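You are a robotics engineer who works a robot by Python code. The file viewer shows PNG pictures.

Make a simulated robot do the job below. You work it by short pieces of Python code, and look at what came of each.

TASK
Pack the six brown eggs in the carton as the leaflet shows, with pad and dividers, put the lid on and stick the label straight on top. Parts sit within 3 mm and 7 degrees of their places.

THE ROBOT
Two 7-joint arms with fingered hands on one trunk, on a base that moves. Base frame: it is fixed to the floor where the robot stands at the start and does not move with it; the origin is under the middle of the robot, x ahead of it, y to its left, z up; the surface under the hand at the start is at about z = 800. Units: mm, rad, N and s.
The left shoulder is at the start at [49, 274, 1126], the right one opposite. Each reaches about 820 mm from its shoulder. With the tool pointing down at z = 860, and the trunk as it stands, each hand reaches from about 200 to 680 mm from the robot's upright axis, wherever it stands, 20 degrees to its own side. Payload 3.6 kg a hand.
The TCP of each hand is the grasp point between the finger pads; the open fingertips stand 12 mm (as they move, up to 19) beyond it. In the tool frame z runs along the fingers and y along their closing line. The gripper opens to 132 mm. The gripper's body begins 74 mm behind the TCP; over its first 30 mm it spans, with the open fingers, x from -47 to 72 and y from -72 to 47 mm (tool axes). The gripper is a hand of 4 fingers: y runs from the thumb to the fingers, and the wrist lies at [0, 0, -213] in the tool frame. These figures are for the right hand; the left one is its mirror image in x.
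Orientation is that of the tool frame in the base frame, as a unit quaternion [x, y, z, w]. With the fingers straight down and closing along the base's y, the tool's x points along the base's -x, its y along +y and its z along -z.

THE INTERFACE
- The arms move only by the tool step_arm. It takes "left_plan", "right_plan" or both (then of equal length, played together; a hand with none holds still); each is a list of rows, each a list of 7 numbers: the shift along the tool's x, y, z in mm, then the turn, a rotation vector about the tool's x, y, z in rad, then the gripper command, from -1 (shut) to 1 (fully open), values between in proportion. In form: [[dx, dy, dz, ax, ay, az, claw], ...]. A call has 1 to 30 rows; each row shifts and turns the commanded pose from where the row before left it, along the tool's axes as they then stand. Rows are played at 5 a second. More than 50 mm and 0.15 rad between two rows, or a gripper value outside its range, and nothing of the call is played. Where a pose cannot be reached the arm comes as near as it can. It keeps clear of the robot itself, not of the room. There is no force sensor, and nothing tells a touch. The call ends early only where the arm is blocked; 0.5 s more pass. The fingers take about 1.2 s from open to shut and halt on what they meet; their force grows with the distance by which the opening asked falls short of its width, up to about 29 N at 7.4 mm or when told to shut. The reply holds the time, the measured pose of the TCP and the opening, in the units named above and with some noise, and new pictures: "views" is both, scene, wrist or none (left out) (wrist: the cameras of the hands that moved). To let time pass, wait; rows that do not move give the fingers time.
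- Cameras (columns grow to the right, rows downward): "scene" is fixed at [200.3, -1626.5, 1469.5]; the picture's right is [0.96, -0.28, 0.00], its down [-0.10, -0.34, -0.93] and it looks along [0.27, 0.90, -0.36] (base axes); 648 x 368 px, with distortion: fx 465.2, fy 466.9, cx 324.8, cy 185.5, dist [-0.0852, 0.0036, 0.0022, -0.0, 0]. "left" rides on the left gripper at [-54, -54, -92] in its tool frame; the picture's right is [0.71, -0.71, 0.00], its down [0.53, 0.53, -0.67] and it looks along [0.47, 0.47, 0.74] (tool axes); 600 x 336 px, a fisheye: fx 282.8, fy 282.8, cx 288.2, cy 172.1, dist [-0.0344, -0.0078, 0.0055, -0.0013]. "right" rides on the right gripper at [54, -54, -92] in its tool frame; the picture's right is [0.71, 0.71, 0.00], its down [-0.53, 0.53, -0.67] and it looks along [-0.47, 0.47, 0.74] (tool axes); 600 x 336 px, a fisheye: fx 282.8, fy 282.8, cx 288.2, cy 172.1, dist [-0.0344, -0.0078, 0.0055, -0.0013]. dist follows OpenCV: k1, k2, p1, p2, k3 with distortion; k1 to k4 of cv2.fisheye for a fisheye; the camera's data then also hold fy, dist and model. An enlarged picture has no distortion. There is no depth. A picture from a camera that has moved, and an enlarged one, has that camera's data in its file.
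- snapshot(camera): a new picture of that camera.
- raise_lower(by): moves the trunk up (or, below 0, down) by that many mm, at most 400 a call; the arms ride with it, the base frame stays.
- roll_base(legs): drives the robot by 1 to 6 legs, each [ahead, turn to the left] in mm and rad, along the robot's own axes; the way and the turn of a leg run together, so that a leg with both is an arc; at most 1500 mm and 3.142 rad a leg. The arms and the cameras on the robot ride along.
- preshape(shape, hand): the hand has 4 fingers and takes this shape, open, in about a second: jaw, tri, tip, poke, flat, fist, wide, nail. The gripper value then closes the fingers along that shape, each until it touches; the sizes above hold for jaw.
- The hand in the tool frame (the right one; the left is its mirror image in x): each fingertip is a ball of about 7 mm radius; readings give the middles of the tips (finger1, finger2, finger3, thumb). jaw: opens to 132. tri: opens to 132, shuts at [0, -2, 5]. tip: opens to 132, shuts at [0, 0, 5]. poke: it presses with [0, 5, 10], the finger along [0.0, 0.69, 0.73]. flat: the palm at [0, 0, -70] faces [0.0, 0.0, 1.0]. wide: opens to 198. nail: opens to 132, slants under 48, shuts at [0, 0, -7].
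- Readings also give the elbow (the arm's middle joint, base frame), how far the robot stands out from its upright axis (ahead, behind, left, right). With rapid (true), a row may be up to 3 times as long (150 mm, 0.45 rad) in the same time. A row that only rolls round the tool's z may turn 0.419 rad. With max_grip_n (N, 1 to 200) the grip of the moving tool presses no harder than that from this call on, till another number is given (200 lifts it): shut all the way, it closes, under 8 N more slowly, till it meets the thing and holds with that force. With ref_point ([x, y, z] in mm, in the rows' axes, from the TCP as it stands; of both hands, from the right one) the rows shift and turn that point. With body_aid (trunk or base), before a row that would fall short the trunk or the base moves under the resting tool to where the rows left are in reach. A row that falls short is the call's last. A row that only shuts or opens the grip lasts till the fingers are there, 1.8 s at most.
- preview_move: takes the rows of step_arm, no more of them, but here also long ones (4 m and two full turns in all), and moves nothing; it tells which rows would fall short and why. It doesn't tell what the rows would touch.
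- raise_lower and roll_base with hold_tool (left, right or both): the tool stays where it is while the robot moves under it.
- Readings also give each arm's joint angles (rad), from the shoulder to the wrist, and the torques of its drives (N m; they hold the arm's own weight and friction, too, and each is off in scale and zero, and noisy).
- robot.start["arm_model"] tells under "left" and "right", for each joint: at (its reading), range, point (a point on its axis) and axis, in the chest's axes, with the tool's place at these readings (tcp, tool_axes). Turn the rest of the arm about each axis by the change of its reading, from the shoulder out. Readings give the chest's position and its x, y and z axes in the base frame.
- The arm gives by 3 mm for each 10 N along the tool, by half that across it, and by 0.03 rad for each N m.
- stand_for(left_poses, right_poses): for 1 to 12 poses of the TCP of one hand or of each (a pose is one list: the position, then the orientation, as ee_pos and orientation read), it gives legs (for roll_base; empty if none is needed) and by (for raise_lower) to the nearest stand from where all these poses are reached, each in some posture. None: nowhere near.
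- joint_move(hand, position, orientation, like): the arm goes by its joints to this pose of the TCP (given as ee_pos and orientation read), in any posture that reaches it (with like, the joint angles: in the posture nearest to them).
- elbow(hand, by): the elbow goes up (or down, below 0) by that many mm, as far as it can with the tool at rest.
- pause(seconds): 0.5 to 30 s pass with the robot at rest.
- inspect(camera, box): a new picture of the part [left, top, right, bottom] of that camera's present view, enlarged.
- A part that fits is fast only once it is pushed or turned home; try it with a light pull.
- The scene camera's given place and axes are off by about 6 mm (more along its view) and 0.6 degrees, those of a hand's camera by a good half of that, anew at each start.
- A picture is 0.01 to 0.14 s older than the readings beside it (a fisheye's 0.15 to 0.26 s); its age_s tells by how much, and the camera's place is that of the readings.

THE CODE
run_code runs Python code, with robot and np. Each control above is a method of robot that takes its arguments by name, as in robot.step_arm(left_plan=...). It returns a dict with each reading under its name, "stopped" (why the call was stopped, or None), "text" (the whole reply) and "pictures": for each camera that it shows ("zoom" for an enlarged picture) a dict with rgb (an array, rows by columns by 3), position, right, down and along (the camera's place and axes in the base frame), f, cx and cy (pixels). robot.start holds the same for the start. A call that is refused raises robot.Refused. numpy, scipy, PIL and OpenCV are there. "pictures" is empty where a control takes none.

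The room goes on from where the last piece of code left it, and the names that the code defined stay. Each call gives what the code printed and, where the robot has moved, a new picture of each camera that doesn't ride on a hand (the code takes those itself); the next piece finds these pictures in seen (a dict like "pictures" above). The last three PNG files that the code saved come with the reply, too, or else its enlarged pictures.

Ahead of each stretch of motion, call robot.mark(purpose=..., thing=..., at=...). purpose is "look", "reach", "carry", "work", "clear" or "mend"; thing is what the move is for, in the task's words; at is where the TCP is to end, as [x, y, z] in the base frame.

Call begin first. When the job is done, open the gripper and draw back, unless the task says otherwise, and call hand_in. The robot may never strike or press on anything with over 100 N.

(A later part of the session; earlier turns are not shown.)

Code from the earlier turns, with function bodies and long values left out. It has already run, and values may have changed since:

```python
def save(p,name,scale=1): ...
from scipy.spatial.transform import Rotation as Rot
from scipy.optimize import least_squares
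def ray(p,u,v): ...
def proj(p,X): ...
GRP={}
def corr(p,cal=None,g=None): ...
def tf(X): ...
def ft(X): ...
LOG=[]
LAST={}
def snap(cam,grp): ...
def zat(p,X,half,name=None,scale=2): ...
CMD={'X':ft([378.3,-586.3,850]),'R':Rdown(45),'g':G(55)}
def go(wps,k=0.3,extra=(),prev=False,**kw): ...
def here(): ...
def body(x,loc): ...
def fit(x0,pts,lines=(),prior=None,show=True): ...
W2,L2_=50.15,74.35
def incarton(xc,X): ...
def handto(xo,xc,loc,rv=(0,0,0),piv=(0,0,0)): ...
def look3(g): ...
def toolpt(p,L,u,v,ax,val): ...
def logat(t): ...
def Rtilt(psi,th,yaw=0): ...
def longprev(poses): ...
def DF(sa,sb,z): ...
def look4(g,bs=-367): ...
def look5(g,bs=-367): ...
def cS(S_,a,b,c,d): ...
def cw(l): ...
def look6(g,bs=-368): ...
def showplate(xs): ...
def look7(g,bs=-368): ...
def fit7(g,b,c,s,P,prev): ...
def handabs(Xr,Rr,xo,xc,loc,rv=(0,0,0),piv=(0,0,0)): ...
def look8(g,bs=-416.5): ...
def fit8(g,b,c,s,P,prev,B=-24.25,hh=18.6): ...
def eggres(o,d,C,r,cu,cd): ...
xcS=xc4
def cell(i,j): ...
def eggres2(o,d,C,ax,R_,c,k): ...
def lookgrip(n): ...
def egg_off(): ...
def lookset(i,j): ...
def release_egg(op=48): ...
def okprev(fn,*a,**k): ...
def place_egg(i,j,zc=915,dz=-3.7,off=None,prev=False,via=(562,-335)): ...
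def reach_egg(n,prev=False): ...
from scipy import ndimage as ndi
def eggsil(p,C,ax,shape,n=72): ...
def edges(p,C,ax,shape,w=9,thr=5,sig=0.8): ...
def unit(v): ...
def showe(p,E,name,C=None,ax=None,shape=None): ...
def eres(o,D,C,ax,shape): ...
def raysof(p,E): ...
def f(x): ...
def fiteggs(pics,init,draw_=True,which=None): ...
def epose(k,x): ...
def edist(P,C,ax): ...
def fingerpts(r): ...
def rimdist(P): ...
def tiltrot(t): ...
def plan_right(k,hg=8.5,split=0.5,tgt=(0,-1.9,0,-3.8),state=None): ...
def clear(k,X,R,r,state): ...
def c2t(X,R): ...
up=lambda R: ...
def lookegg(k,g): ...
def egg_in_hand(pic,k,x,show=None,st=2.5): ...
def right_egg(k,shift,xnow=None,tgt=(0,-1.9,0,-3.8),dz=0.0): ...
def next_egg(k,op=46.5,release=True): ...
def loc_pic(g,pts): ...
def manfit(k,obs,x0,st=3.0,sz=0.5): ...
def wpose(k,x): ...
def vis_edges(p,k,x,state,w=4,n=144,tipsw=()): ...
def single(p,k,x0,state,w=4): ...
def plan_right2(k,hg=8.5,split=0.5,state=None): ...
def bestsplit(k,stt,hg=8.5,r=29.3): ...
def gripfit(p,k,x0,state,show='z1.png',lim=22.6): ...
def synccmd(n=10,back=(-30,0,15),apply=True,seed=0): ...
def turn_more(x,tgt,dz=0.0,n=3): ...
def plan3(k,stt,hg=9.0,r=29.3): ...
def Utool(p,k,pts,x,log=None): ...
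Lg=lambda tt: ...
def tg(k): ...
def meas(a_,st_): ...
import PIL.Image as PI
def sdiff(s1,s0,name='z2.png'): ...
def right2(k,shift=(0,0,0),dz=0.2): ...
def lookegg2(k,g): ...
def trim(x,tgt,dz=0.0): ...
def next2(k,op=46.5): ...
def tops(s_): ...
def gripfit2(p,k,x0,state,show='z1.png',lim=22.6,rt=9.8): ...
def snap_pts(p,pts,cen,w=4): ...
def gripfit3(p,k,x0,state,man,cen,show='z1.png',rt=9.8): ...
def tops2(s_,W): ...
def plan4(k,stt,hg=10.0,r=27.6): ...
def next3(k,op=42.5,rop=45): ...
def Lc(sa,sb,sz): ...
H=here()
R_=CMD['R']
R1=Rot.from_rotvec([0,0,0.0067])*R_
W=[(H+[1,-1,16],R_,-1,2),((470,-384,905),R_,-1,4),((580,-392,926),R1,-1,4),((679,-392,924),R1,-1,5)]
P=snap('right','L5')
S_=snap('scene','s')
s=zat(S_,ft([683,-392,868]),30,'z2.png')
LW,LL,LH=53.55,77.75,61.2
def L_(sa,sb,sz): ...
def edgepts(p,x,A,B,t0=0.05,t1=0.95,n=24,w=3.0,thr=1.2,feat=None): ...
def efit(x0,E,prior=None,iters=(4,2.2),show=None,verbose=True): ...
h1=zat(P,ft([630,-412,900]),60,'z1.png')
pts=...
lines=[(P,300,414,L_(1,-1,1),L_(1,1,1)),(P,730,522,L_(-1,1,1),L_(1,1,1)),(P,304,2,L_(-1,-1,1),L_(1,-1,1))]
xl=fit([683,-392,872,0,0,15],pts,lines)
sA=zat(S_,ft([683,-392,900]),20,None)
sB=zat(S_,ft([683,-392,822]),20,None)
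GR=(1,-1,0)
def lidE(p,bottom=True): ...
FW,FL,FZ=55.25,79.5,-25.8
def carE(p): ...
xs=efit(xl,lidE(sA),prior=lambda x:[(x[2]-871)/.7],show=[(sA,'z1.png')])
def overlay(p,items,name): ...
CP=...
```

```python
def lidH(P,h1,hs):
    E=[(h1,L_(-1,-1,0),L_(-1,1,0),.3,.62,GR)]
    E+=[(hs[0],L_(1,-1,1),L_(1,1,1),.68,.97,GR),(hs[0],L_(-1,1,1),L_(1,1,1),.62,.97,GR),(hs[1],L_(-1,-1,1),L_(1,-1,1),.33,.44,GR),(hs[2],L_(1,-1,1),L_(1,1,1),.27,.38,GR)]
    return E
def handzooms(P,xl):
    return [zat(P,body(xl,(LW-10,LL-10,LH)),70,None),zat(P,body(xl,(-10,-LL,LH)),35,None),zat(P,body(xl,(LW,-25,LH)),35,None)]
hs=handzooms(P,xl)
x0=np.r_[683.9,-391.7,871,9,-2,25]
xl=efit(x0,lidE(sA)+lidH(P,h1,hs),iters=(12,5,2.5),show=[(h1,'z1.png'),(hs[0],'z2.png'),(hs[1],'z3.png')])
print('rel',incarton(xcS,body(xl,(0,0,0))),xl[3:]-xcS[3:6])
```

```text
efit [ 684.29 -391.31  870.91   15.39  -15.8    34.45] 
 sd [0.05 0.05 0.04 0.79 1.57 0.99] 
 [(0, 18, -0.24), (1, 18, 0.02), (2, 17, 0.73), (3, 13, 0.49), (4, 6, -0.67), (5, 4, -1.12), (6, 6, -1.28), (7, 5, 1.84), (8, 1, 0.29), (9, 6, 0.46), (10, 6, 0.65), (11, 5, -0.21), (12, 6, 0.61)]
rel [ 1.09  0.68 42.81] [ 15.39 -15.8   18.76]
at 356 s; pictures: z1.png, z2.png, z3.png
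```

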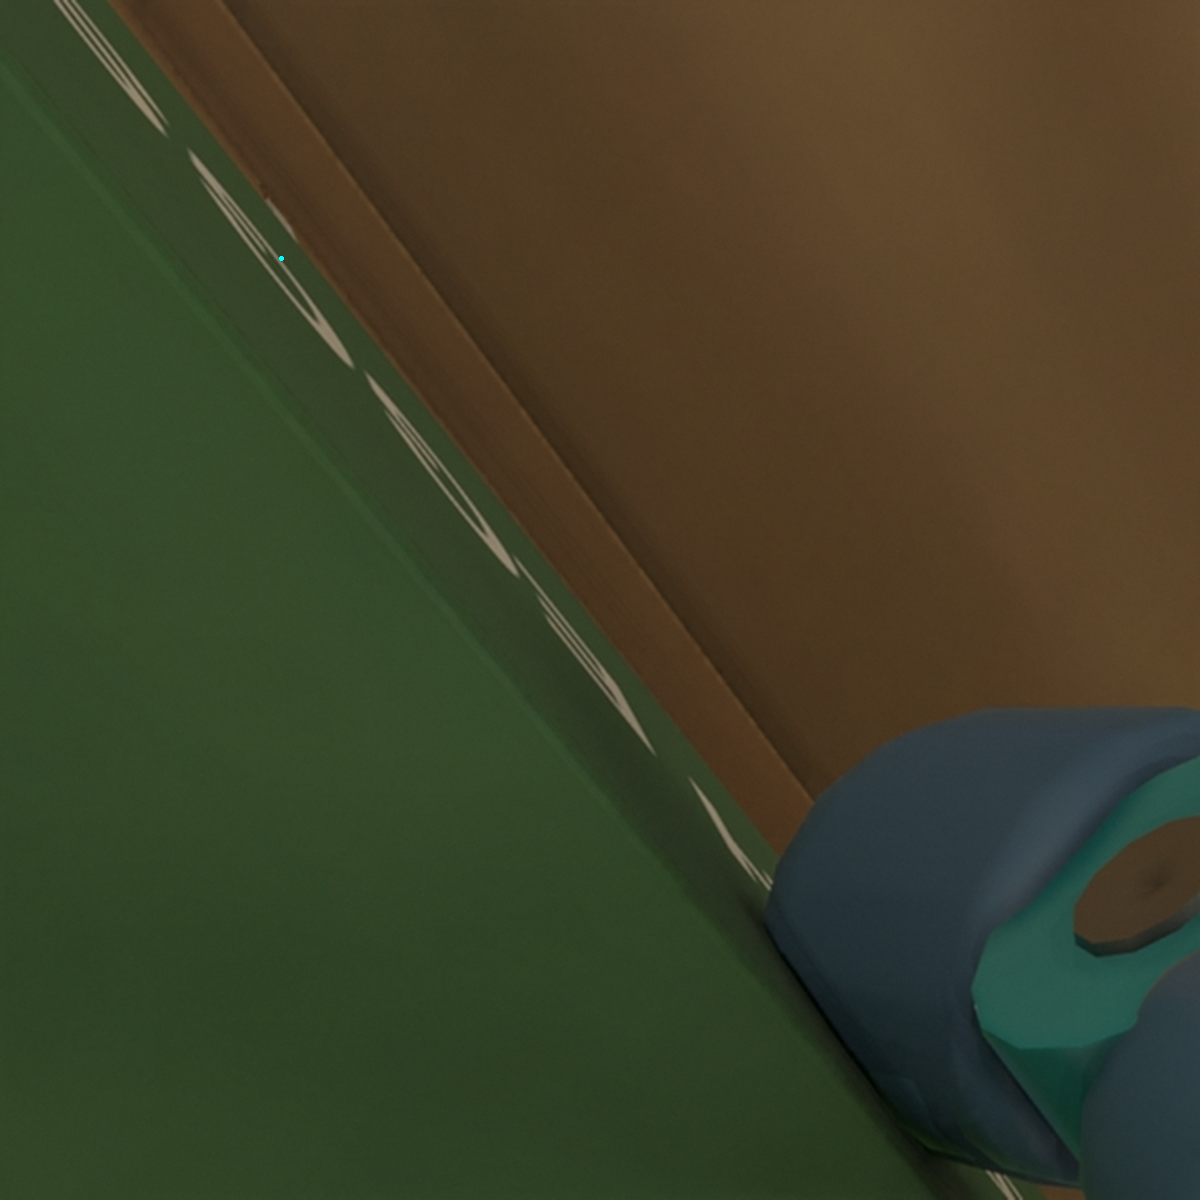

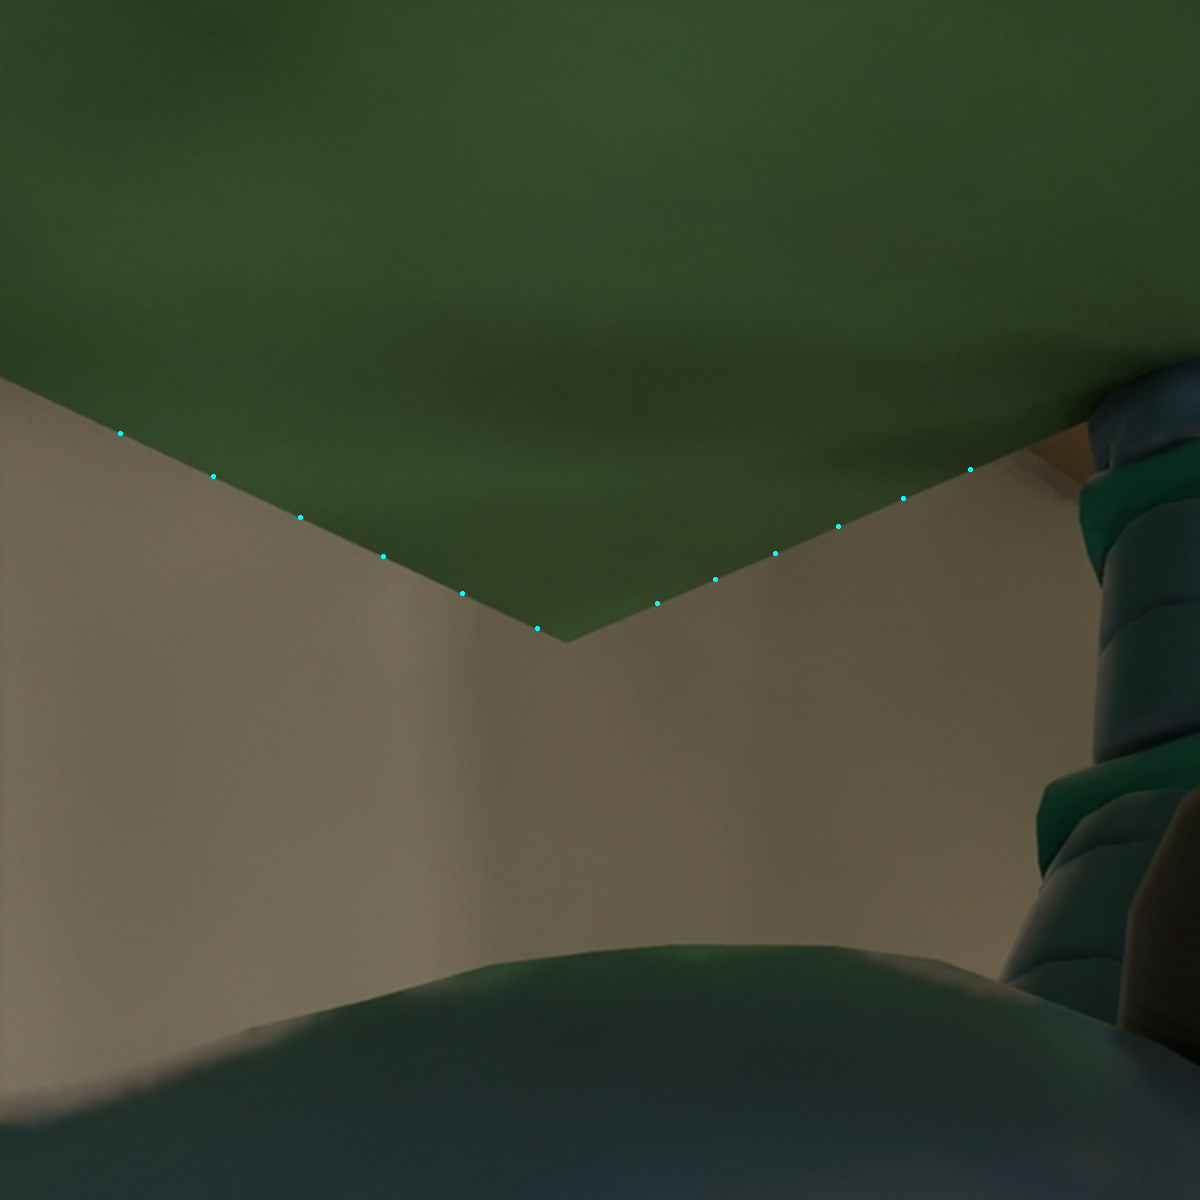

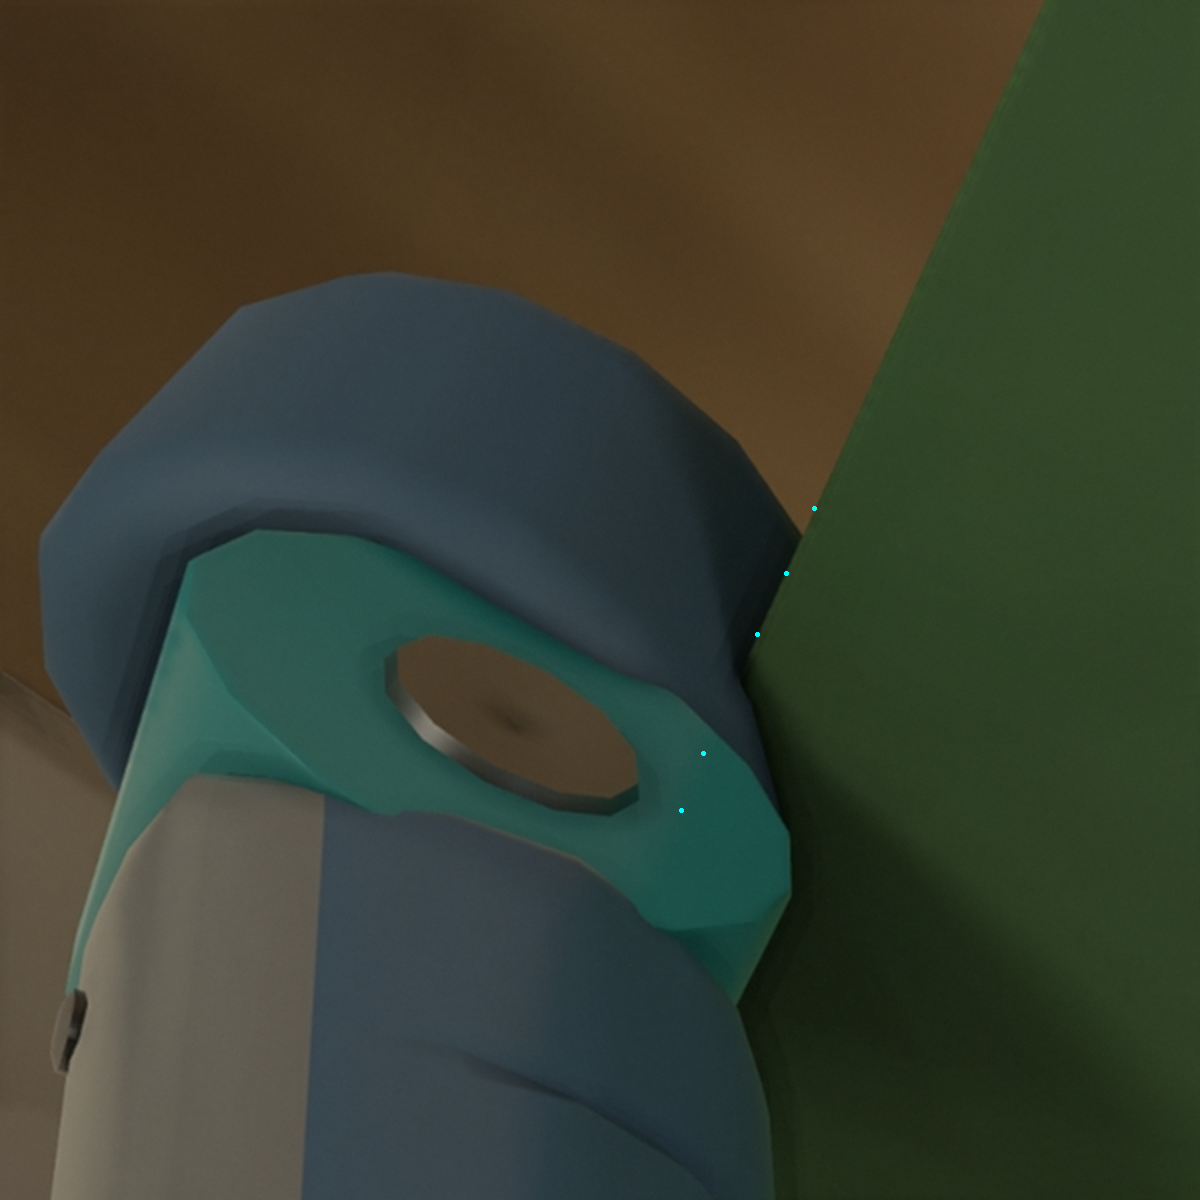

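```python
def scan_rows(h,rows):
    im=h['rgb'].astype(float); im=np.stack([ndi.gaussian_filter(im[...,i],0.7) for i in range(3)],-1); A=[];B=[]
    for v in rows:
        d=im[v,:,0]-im[v,:,1]; idx=np.where((d[:-1]<2)&(d[1:]>=2))[0]
        idx=[i for i in idx if i+14<len(d) and d[i+3:i+14].min()>8]
        if not idx: continue
        i=idx[0]; A.append((i+(2-d[i])/(d[i+1]-d[i]),v))
        r=im[v,i+6:i+80].sum(1); g=np.diff(r); j=int(np.clip(g.argmin(),1,len(g)-2)); w=np.minimum(g[j-1:j+2],0)**2; B.append((i+6.5+(w@np.arange(j-1,j+2))/w.sum(),v))
    return np.array(A),np.array(B)
def joint(x0,sA,P,h1,hs,rows=range(8,385,16),verbose=True):
    A,B=scan_rows(h1,rows); GRP.pop(P['grp'],None)
    x=np.r_[x0[:6],np.zeros(6),LW,LL,LH,0.0]
    def Ls(x,l): return body(x,(l[0]*x[12],l[1]*x[13],l[2]*x[14]))
    sg=lambda l:(np.sign(l[0]),np.sign(l[1]),np.sign(l[2]))
    SE=[]; q=corr(sA)
    for j,(p,a_,b_,t0,t1,f_) in enumerate(lidE(sA)):
        for u in edgepts(p,x0,a_,b_,t0,t1,w=3.5,feat=f_,n=max(5,int(14*(t1-t0)))): SE.append((u,sg(a_),sg(b_)))
    HE=[(h1,u,(-1,-1,0),(-1,1,0),1.0) for u in A]
    for p,a_,b_,t0,t1 in [(hs[0],(1,-1,1),(1,1,1),.68,.97),(hs[0],(-1,1,1),(1,1,1),.62,.97),(hs[1],(-1,-1,1),(1,-1,1),.2,.33),(hs[2],(1,-1,1),(1,1,1),.27,.38)]:
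        HE+=[(p,u,a_,b_,p['f']/2000) for u in edgepts(p,x0,L_(*a_),L_(*b_),t0,t1,w=22,feat=GR,n=6)]
    def dist(q,u,A_,B_):
        o,d=ray(q,*u); n=np.cross(A_-o,B_-o); return q['f']*(n@unit(d))/np.linalg.norm(n)
    def f(x):
        r=[]; c=proj(q,body(x,(0,0,30)))[0]
        for u,a_,b_ in SE:
            A_,B_=Ls(x,a_),Ls(x,b_); sgn=np.sign(dist(q,c,A_,B_)); r.append((-sgn*dist(q,u,A_,B_)-x[15])/0.7)
        cc={id(p):corr(p,None,x[6:12]) for p in [h1]+hs}
        for p,u,a_,b_,sc in HE: r.append(dist(cc[id(p)],u,Ls(x,a_),Ls(x,b_))/(2.0*max(sc,1)))
        for u in B: r.append(dist(cc[id(h1)],u,body(xcS,(-FW,-50,FZ)),body(xcS,(-FW,50,FZ)))/1.5)
        return np.r_[r,x[6:12]/[.7,.7,.7,3,3,3],(x[12:15]-[LW,LL,LH])/[.12,.2,.2],x[15]/.5]
    s=least_squares(f,x,loss='soft_l1'); x=s.x; sd=np.sqrt(np.diag(np.linalg.pinv(s.jac.T@s.jac)))
    if verbose:
        print('lid rel',incarton(xcS,body(x,(0,0,0))).round(2),(x[3:6]-xcS[3:6]).round(1),'sd',sd[:6].round(2),'\n view',x[6:12].round(2),'dims',x[12:].round(2))
        n1=len(SE); n2=n1+len(HE); print(' rms',np.sqrt(np.mean(s.fun[:n1]**2)).round(2),s.fun[n1:n2].round(1),s.fun[n2:n2+len(B)].round(1))
    showe(h1,np.vstack([A,B]),'z1.png')
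    return x
xj=joint(np.r_[683.9,-391.5,871,10,-4,26],sA,P,h1,hs)
```

```text
lid rel [ 0.61  0.53 42.45] [ 8.5 -1.  10.8] sd [0.19 0.32 0.19 1.62 1.57 2.2 ] 
 view [ 0.22 -0.02 -0.93 -0.61 -0.8   1.27] dims [53.58 77.78 61.33  0.76]
 rms 0.3 [ 0.   0.  -0.   0.   0.   0.  -0.2 -0.   0.   0.   0.   0.   0.   0.   0.   0.   0.  -0.   0.  -0.   0.  -0.  -0.  -0.1  0.1  0.   0.  -0.  -0.
  0.1  0.1 -0.1  0.   0.  -0.   0.   0.   0.  -0.   0.  -0.  -0.   0.1 -0.   0.   0.   0.1 -0. ] [-0.2 -0.2 -0.2 -0.2 -0.1 -0.1 -0.1 -0.1  0.1  0.  -0.  -0.1 -0.  -0.   0.1  0.1  0.1  0.1  0.   0.   0.1  0.1  0.1  0.3]
at 356 s; pictures: z1.png
```

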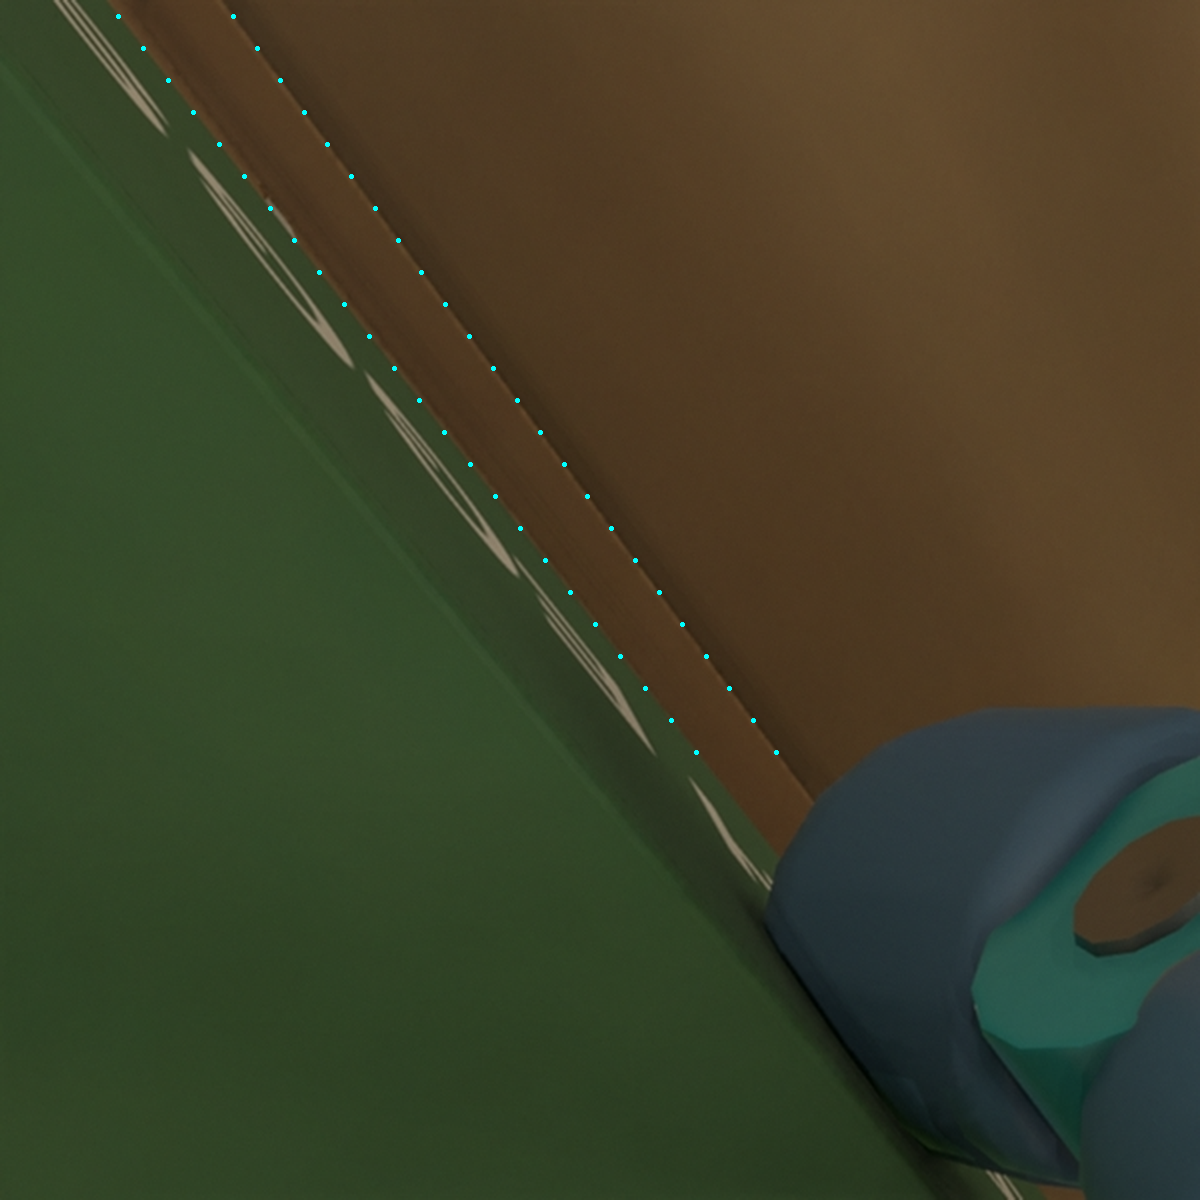

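```python
X1,R1=handto(xj[:6],xcS,(0,0.2,4.0)); H=here(); print(H,X1)
go([(np.r_[X1[:2],H[2]-12],R1,-1,2),(X1,R1,-1,4)],k=0,extra=[-1,-1]); print(LAST['right_fingertips'])
def looklid(g,z,x0):
    P=snap('right',g); S_=snap('scene','s'); sA=zat(S_,ft([683,-392,z+27]),21,'z2.png'); h1=zat(P,body(x0,(-LW,-20,30)),60,None); hs=handzooms(P,x0); return P,S_,sA,h1,hs
x0=np.r_[683.2,-391.8,832.1,0,0,15.7]
P,S_,sA,h1,hs=looklid('L6',832,x0)
xj=joint(x0,sA,P,h1,hs)
```

```text
[ 678.76 -392.27  923.79] [ 678.2  -392.1   885.35]
dev [ 0.48  0.13 -1.85] [-0.5  5.4 -0.6]
right tcp [ 678.68 -391.96  883.5 ] psi 0.61 zaxis [   -7.    -7. -1000.] gap 125.8 q [1.08, 0.599, -1.004, 0.859, -1.915, 1.426, 1.969] el [ 407.65 -478.53 1152.5 ] t 358.0
[[51.6, -0.1, 6.3], [0.2, 84.1, -3.0], [-63.2, 0.3, 5.2], [-0.1, -83.2, -1.2]]
lid rel [ 0.38 -0.17  3.71] [0.6 4.2 0.9] sd [0.15 0.28 0.21 1.72 1.74 2.24] 
 view [-0.01  0.57 -0.99  1.28 -0.18  0.98] dims [53.57 77.71 61.44  0.89]
 rms 0.77 [-0.   0.   0.   0.   0.   0.1  0.   0.1  0.1 -0.   0.  -0.   0.   0.  -0.  -0.  -0.   0.  -0.   0.  -0.  -0.  -0.1 -0.1  0.1  0.  -0.   0.1  0.1
  0.1  0.1  0.1  0.1  0.1  0.1  0.1  0.   0.   0.   0.1  0.1  0.1] [-0.1 -0.   0.  -0.1 -0.1  0.   0.  -0.1 -0.1 -0.  -0.  -0.2 -0.1 -0.  -0.  -0.   0.  -0.   0.   0.   0.1  0.   0.   0. ]
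at 358 s; pictures: scene, z2.png, z1.png
```

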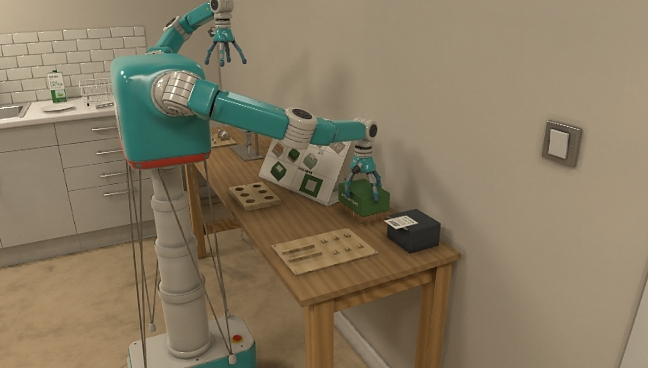

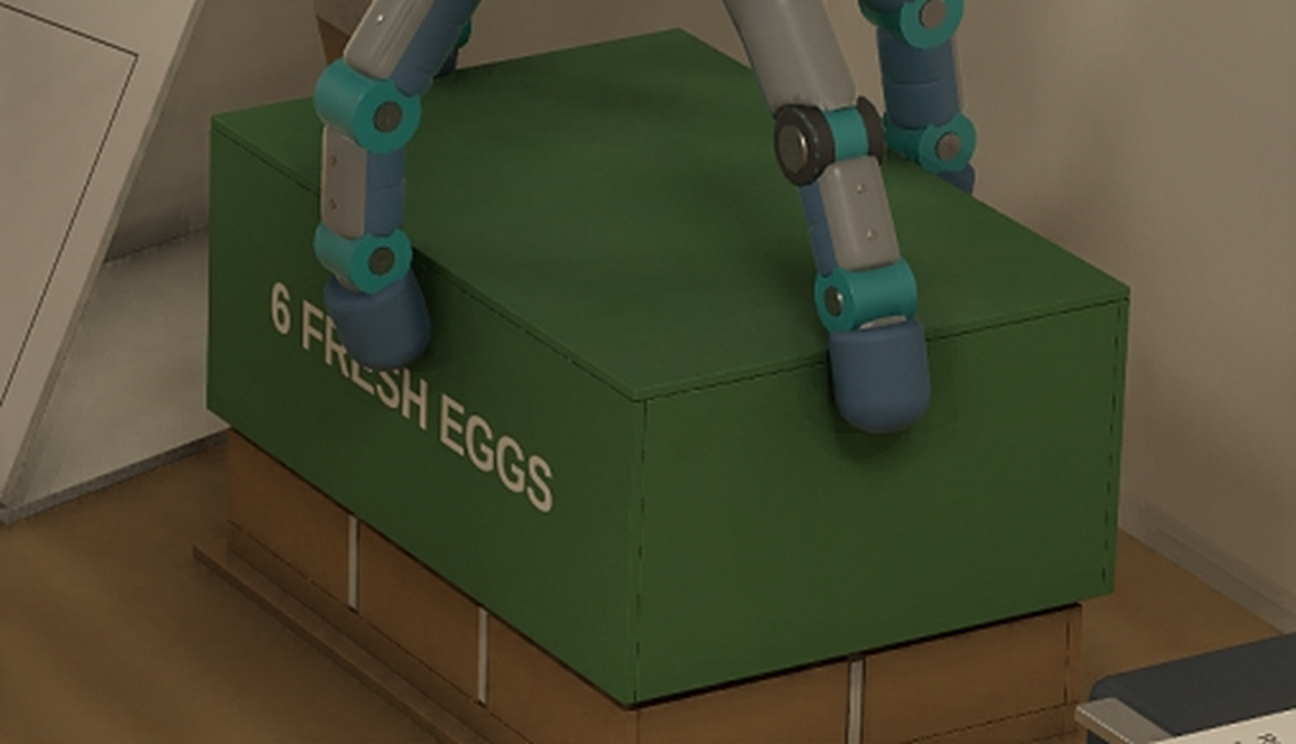

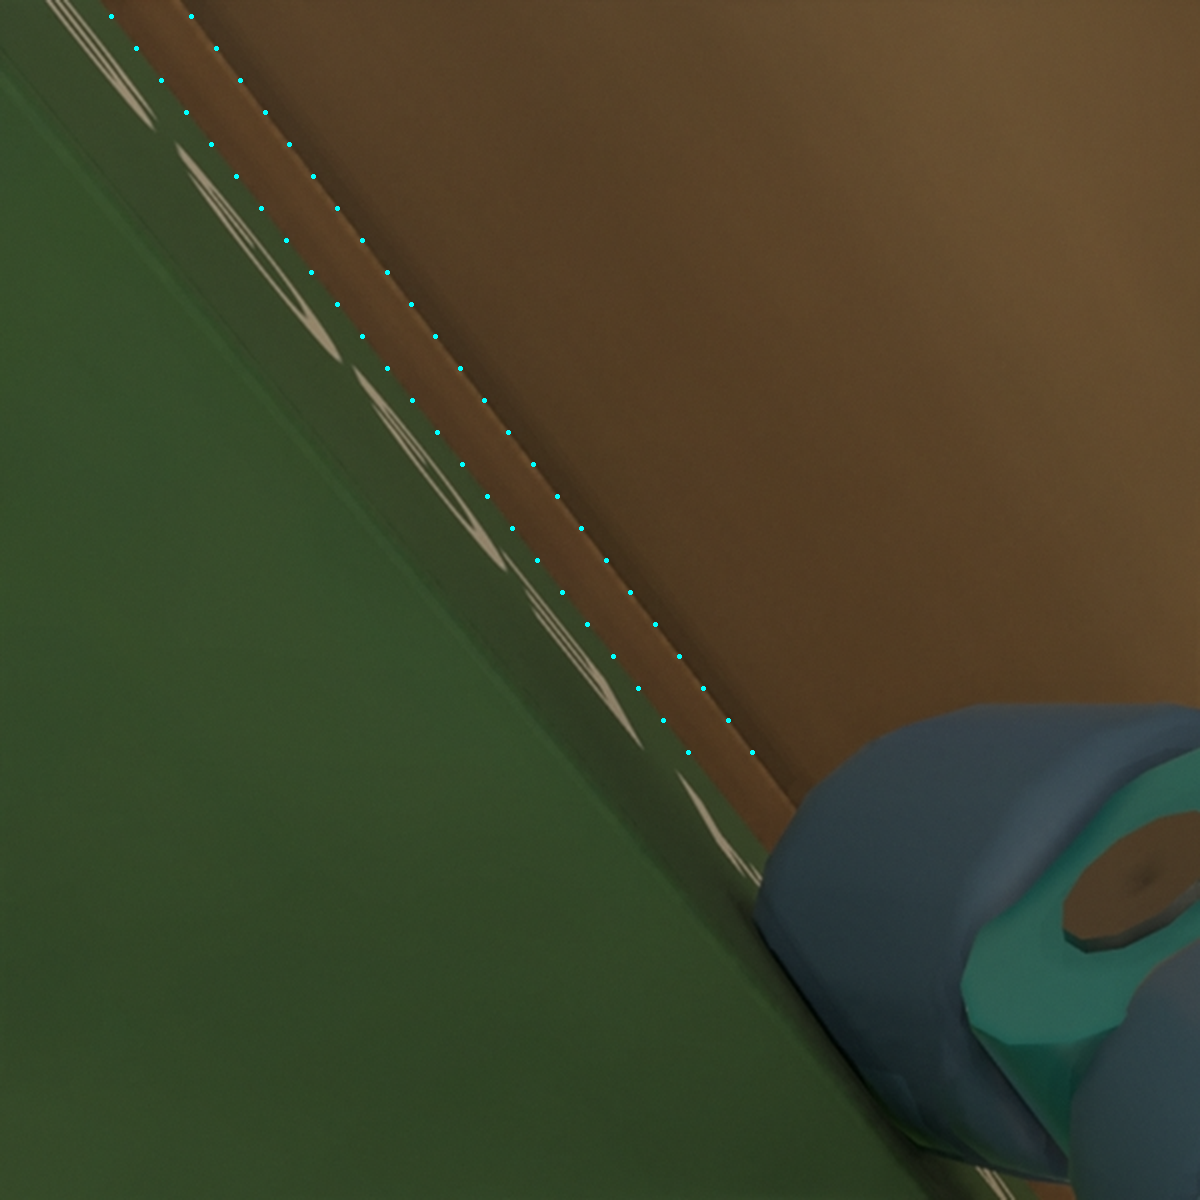

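```python
print(CMD, xj, xcS)
print(here())
```

```text
{'X': array([ 735.75, -269.02,  885.35]), 'R': Rotation.from_matrix(array([[-0.98, -0.18, -0.  ],
                            [-0.18,  0.98, -0.01],
                            [ 0.  , -0.01, -1.  ]])), 'g': -1.0} [ 683.59 -392.17  831.81    0.62    4.2    16.56   -0.01    0.57   -0.99    1.28   -0.18    0.98   53.57   77.71   61.44    0.89] [ 683.21 -392.    828.1     0.     -0.     15.69]
[ 678.2  -392.1   885.35]
at 358 s; pictures: none, as the robot has not moved
```

```python
X1,R1=handto(xj[:6],xcS,(0,0.1,-6))
print(X1, (R1*CMD['R'].inv()).as_rotvec()*1000)
robot.mark(purpose='carry',thing='lid',at=list(map(float,ft(X1-[0,0,20]))))
X0c,R0c=CMD['X'].copy(),CMD['R']
r=go([(X1+[0,0,7.5],R1,-1,2),(X1,R1,-1,5)],extra=(-1,-1),k=0.0)
x0=xj[:6].copy(); x0[:3]=tf(body(xcS,(0,0,-6))); x0[3:6]=xcS[3:6]
print(x0)
P,S_,sA,h1,hs=looklid('lid_in',822,x0)
save(P,'z3.png',2)
```

```text
[ 677.59 -391.8   875.61] [ 0.14 -4.24 -0.87]
dev [ 0.28  1.6  -0.81] [-4.4  3.9  2.3]
right tcp [ 677.87 -390.2   874.8 ] psi 0.72 zaxis [   -1.   -12. -1000.] gap 127.5 q [1.068, 0.592, -1.011, 0.857, -1.925, 1.403, 1.974] el [ 406.25 -476.66 1147.4 ] t 360.3
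[ 683.21 -392.    822.1     0.     -0.     15.69]
at 360 s; pictures: scene, z2.png, z3.png
```

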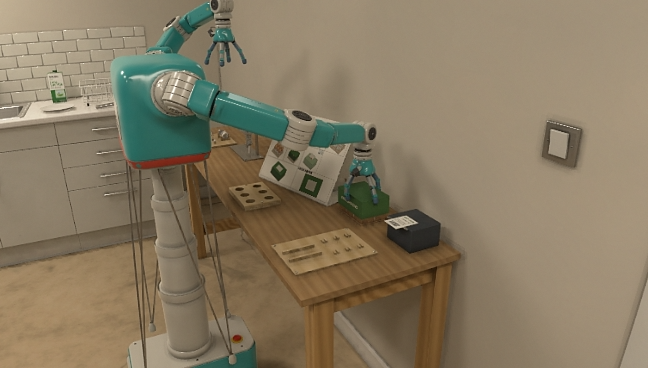

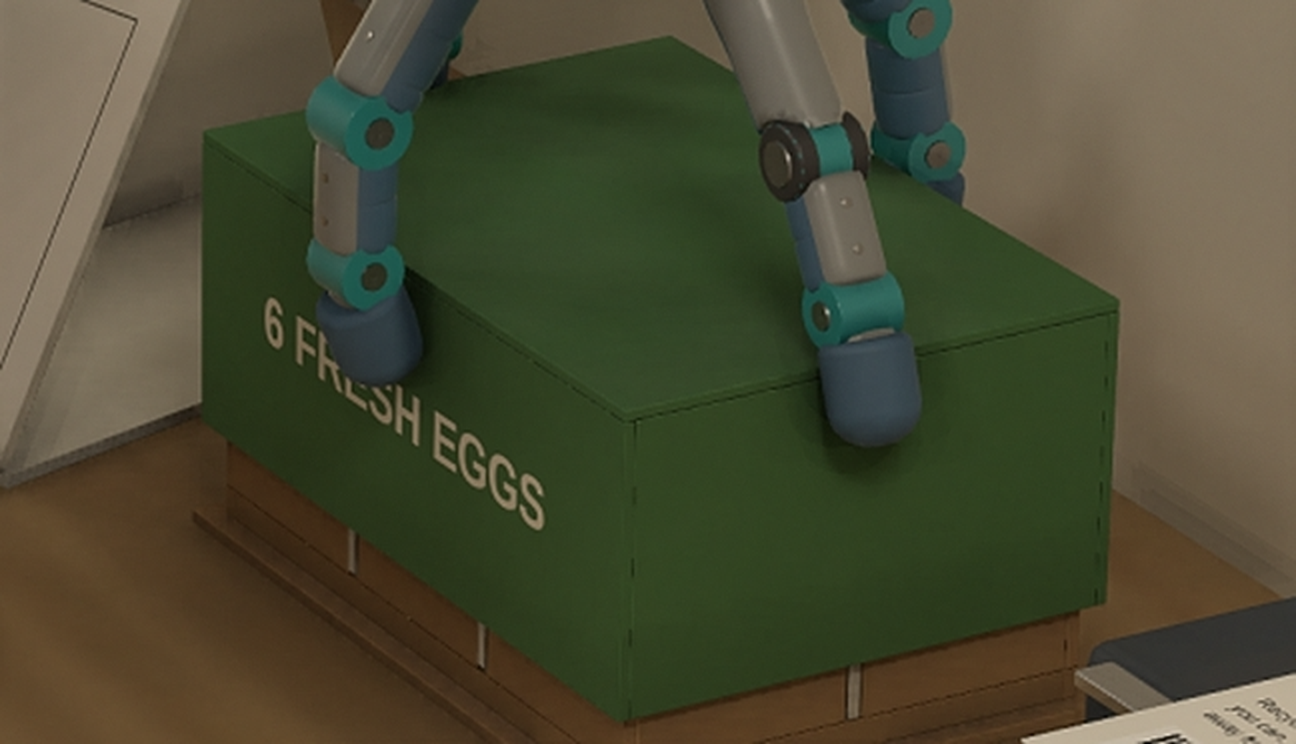

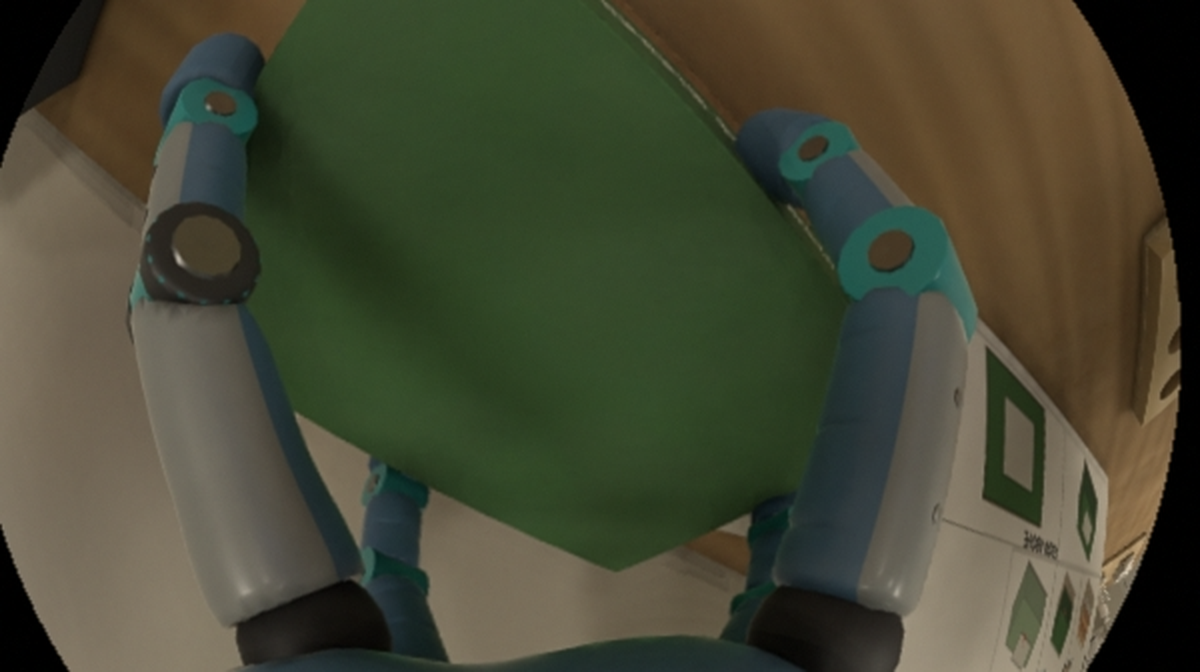

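```python
xk=joint(x0,sA,P,h1,hs)
print(LAST.keys())
```

```text
lid rel [-0.09  0.46 -6.09] [ 2.7 -8.4  0.6] sd [0.12 0.23 0.17 1.72 1.66 2.14] 
 view [-0.07  0.1  -0.2   1.73  0.36  0.58] dims [53.56 77.79 61.31  0.87]
 rms 0.66 [ 0.   0.1 -0.  -0.   0.1 -0.  -0.  -0.   0.   0.1  0.  -0.   0.  -0.  -0.   0.  -0.  -0.   0.1  0.   0.  -0.  -0.   0.  -0.  -0.1 -0.1 -0.2 -0.1
 -0.1 -0.   0.1  0.   0.1  0.1  0.   0.   0.   0.  -0.  -0.  -0.   0.1  0.1  0.1  0.1  0.1] [-0.2 -0.1  0.1 -0.1 -0.1  0.  -0.1 -0.1 -0.1  0.1 -0.  -0.1 -0.2  0.1 -0.  -0.  -0.1 -0.   0.1  0.1  0.2  0.1  0.1  0.2]
dict_keys(['stopped', 'text', 't', 'left_ee_pos', 'left_orientation', 'left_finger_gap', 'left_shape', 'left_fingertips', 'left_joint angles', 'left_joint torques', 'left_elbow', 'right_ee_pos', 'right_orientation', 'right_finger_gap', 'right_shape', 'right_fingertips', 'right_joint angles', 'right_joint torques', 'right_elbow', "right joints allow a turn about the tool's z of", 'trunk travel left (down, up)', 'robot x, y, heading', 'stands out', 'chest position', 'chest axes'])
at 360 s; pictures: z1.png
```

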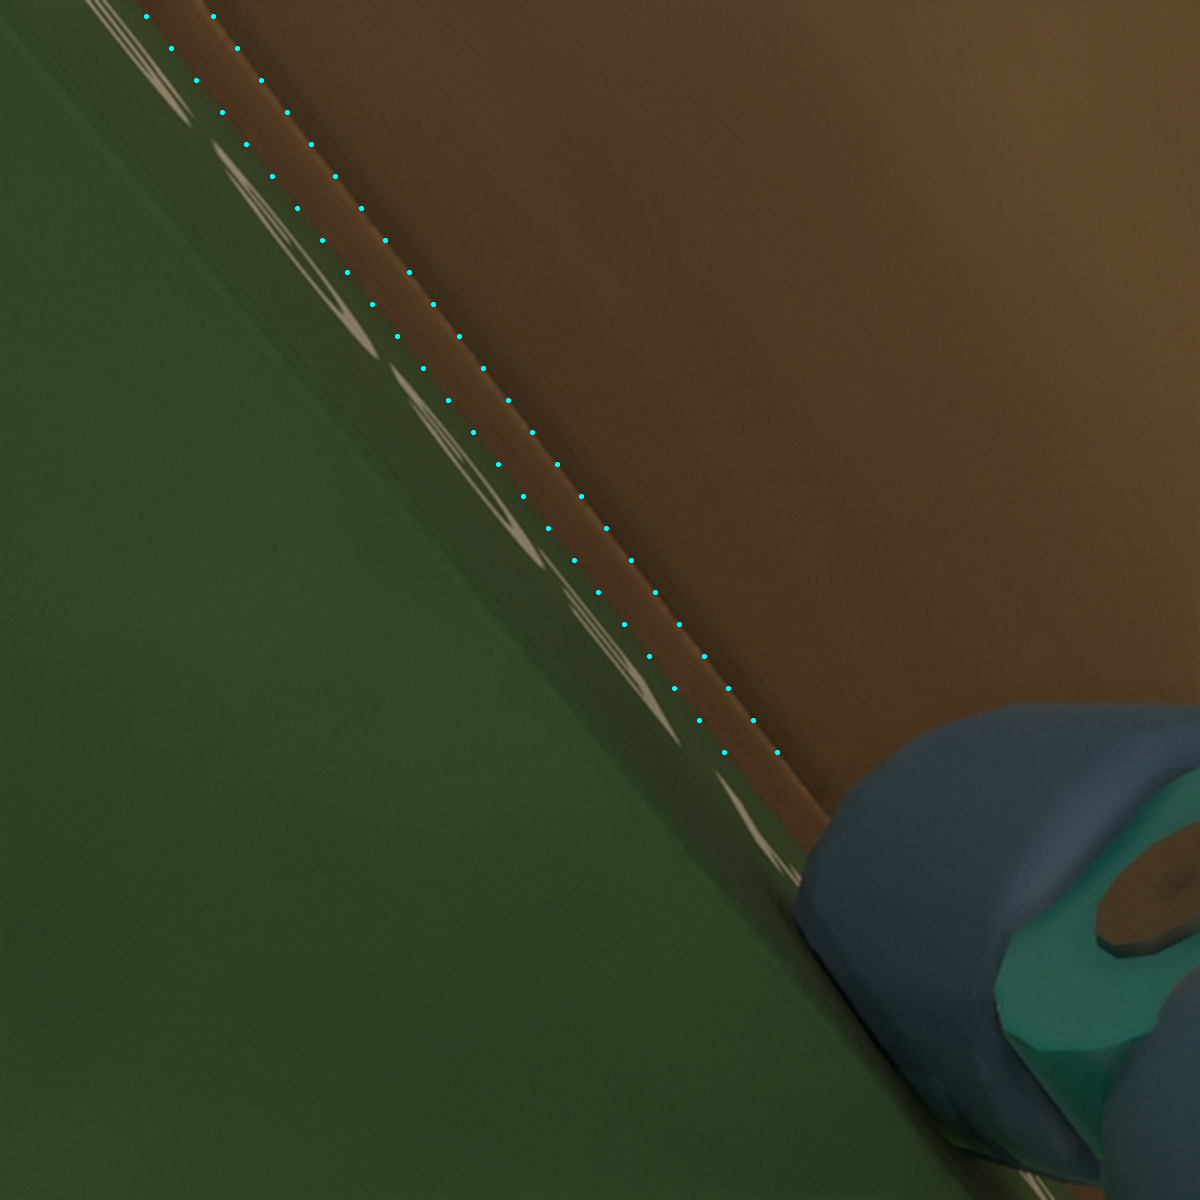

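```python
X1,R1=handto(xk[:6],xcS,(-0.05,0.25,-27.3),rv=(1,-3,0.3))
print(X1, tf((R1*CMD['R'].inv()).as_rotvec())*1000)
robot.mark(purpose='work',thing='lid (press home)',at=list(map(float,ft(X1))))
r=go([(X1,R1,-1,9)],extra=(-1,-1,-1),k=0.0)
print(LAST['right_joint torques'],LOG[-2]['right_joint torques'])
x0=xk[:6].copy(); x0[:3]=tf(body(xcS,(0,0,-25.8))); x0[3:6]=xcS[3:6]
P,S_,sA,h1,hs=looklid('lid_home',806,x0)
overlay(sA,[(body(x0,L_(sa,sb,sz)),(255,0,0)) for sa in(-1,1) for sb in(-1,1) for sz in (0,1)],'z1.png')
```

```text
[ 677.93 -391.91  854.43] [-1.73  5.44 -0.27]
dev [-0.13  0.1   1.57] [-0.5  0.3  2.6]
right tcp [ 677.79 -391.81  856.  ] psi 0.72 zaxis [   -3.   -10. -1000.] gap 127.6 q [1.059, 0.552, -1.019, 0.778, -1.93, 1.363, 1.936] el [ 407.42 -466.51 1141.3 ] t 363.2
[15.67, 5.15, 1.65, 1.28, -0.17, -0.13, -0.07] [17.87, 6.19, 2.64, 1.45, -0.02, 0.1, -0.07]
at 363 s; pictures: scene, z2.png, z1.png
```

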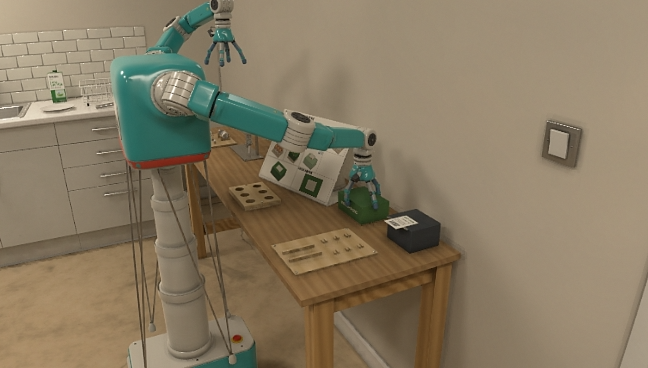

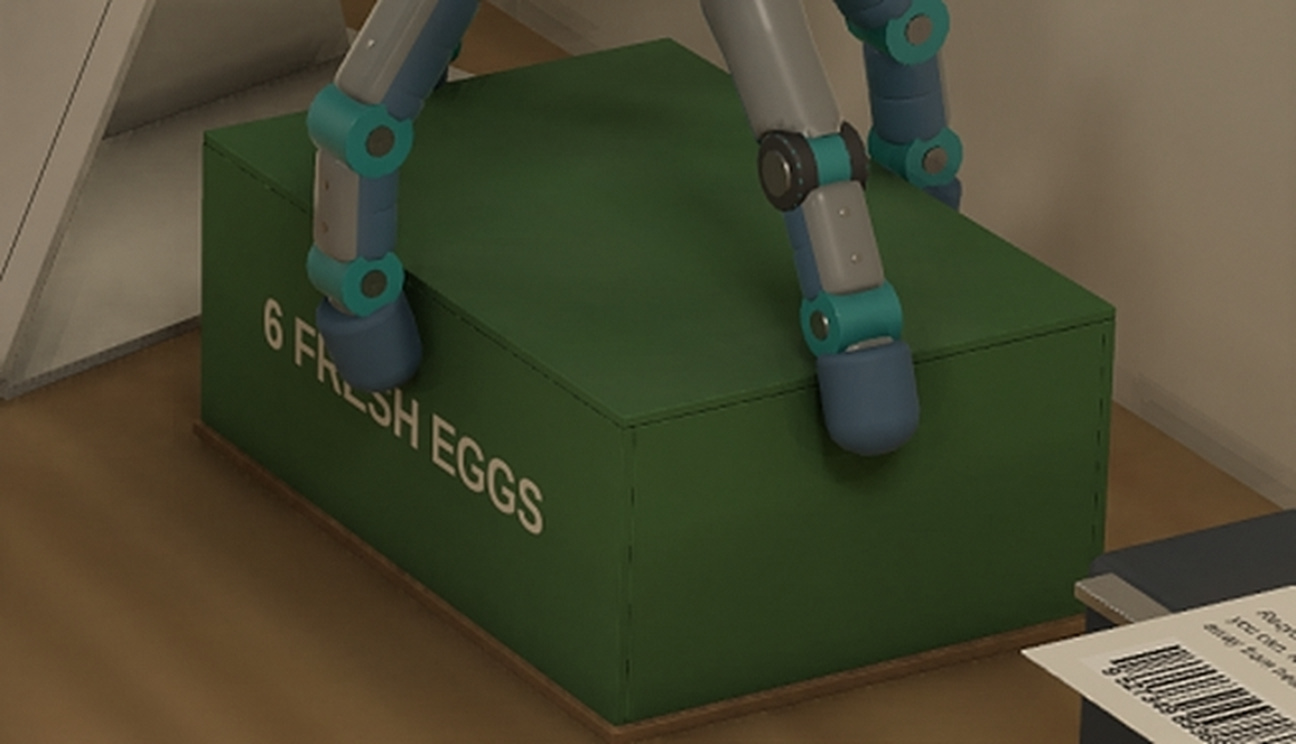

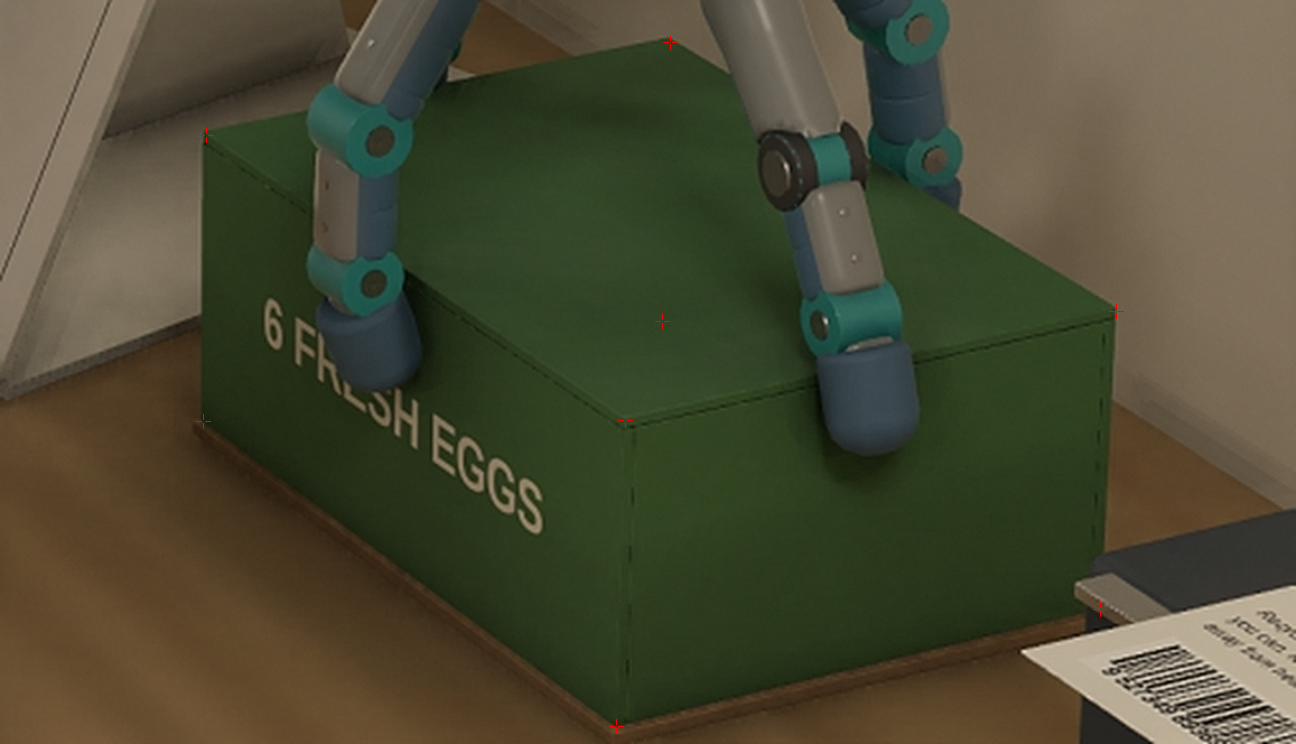

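```python
zb=zat(S_,body(x0,(-LW,-LL,3)),7,'z1.png')
zc=zat(S_,body(x0,(-LW,LL,3)),7,'z2.png')
try:
    xh=joint(x0,sA,P,h1,hs,verbose=False); print(incarton(xcS,body(xh,(0,0,0))).round(2),(xh[3:6]-xcS[3:6]).round(1),xh[12:])
except Exception as e: print(e)
save(h1,'z3.png',2)
```

```text
[ -0.19   0.31 -25.25] [ 1.1 -3.2 -0. ] [53.54 77.8  61.32  0.89]
at 363 s; pictures: z2.png, z1.png, z3.png
```

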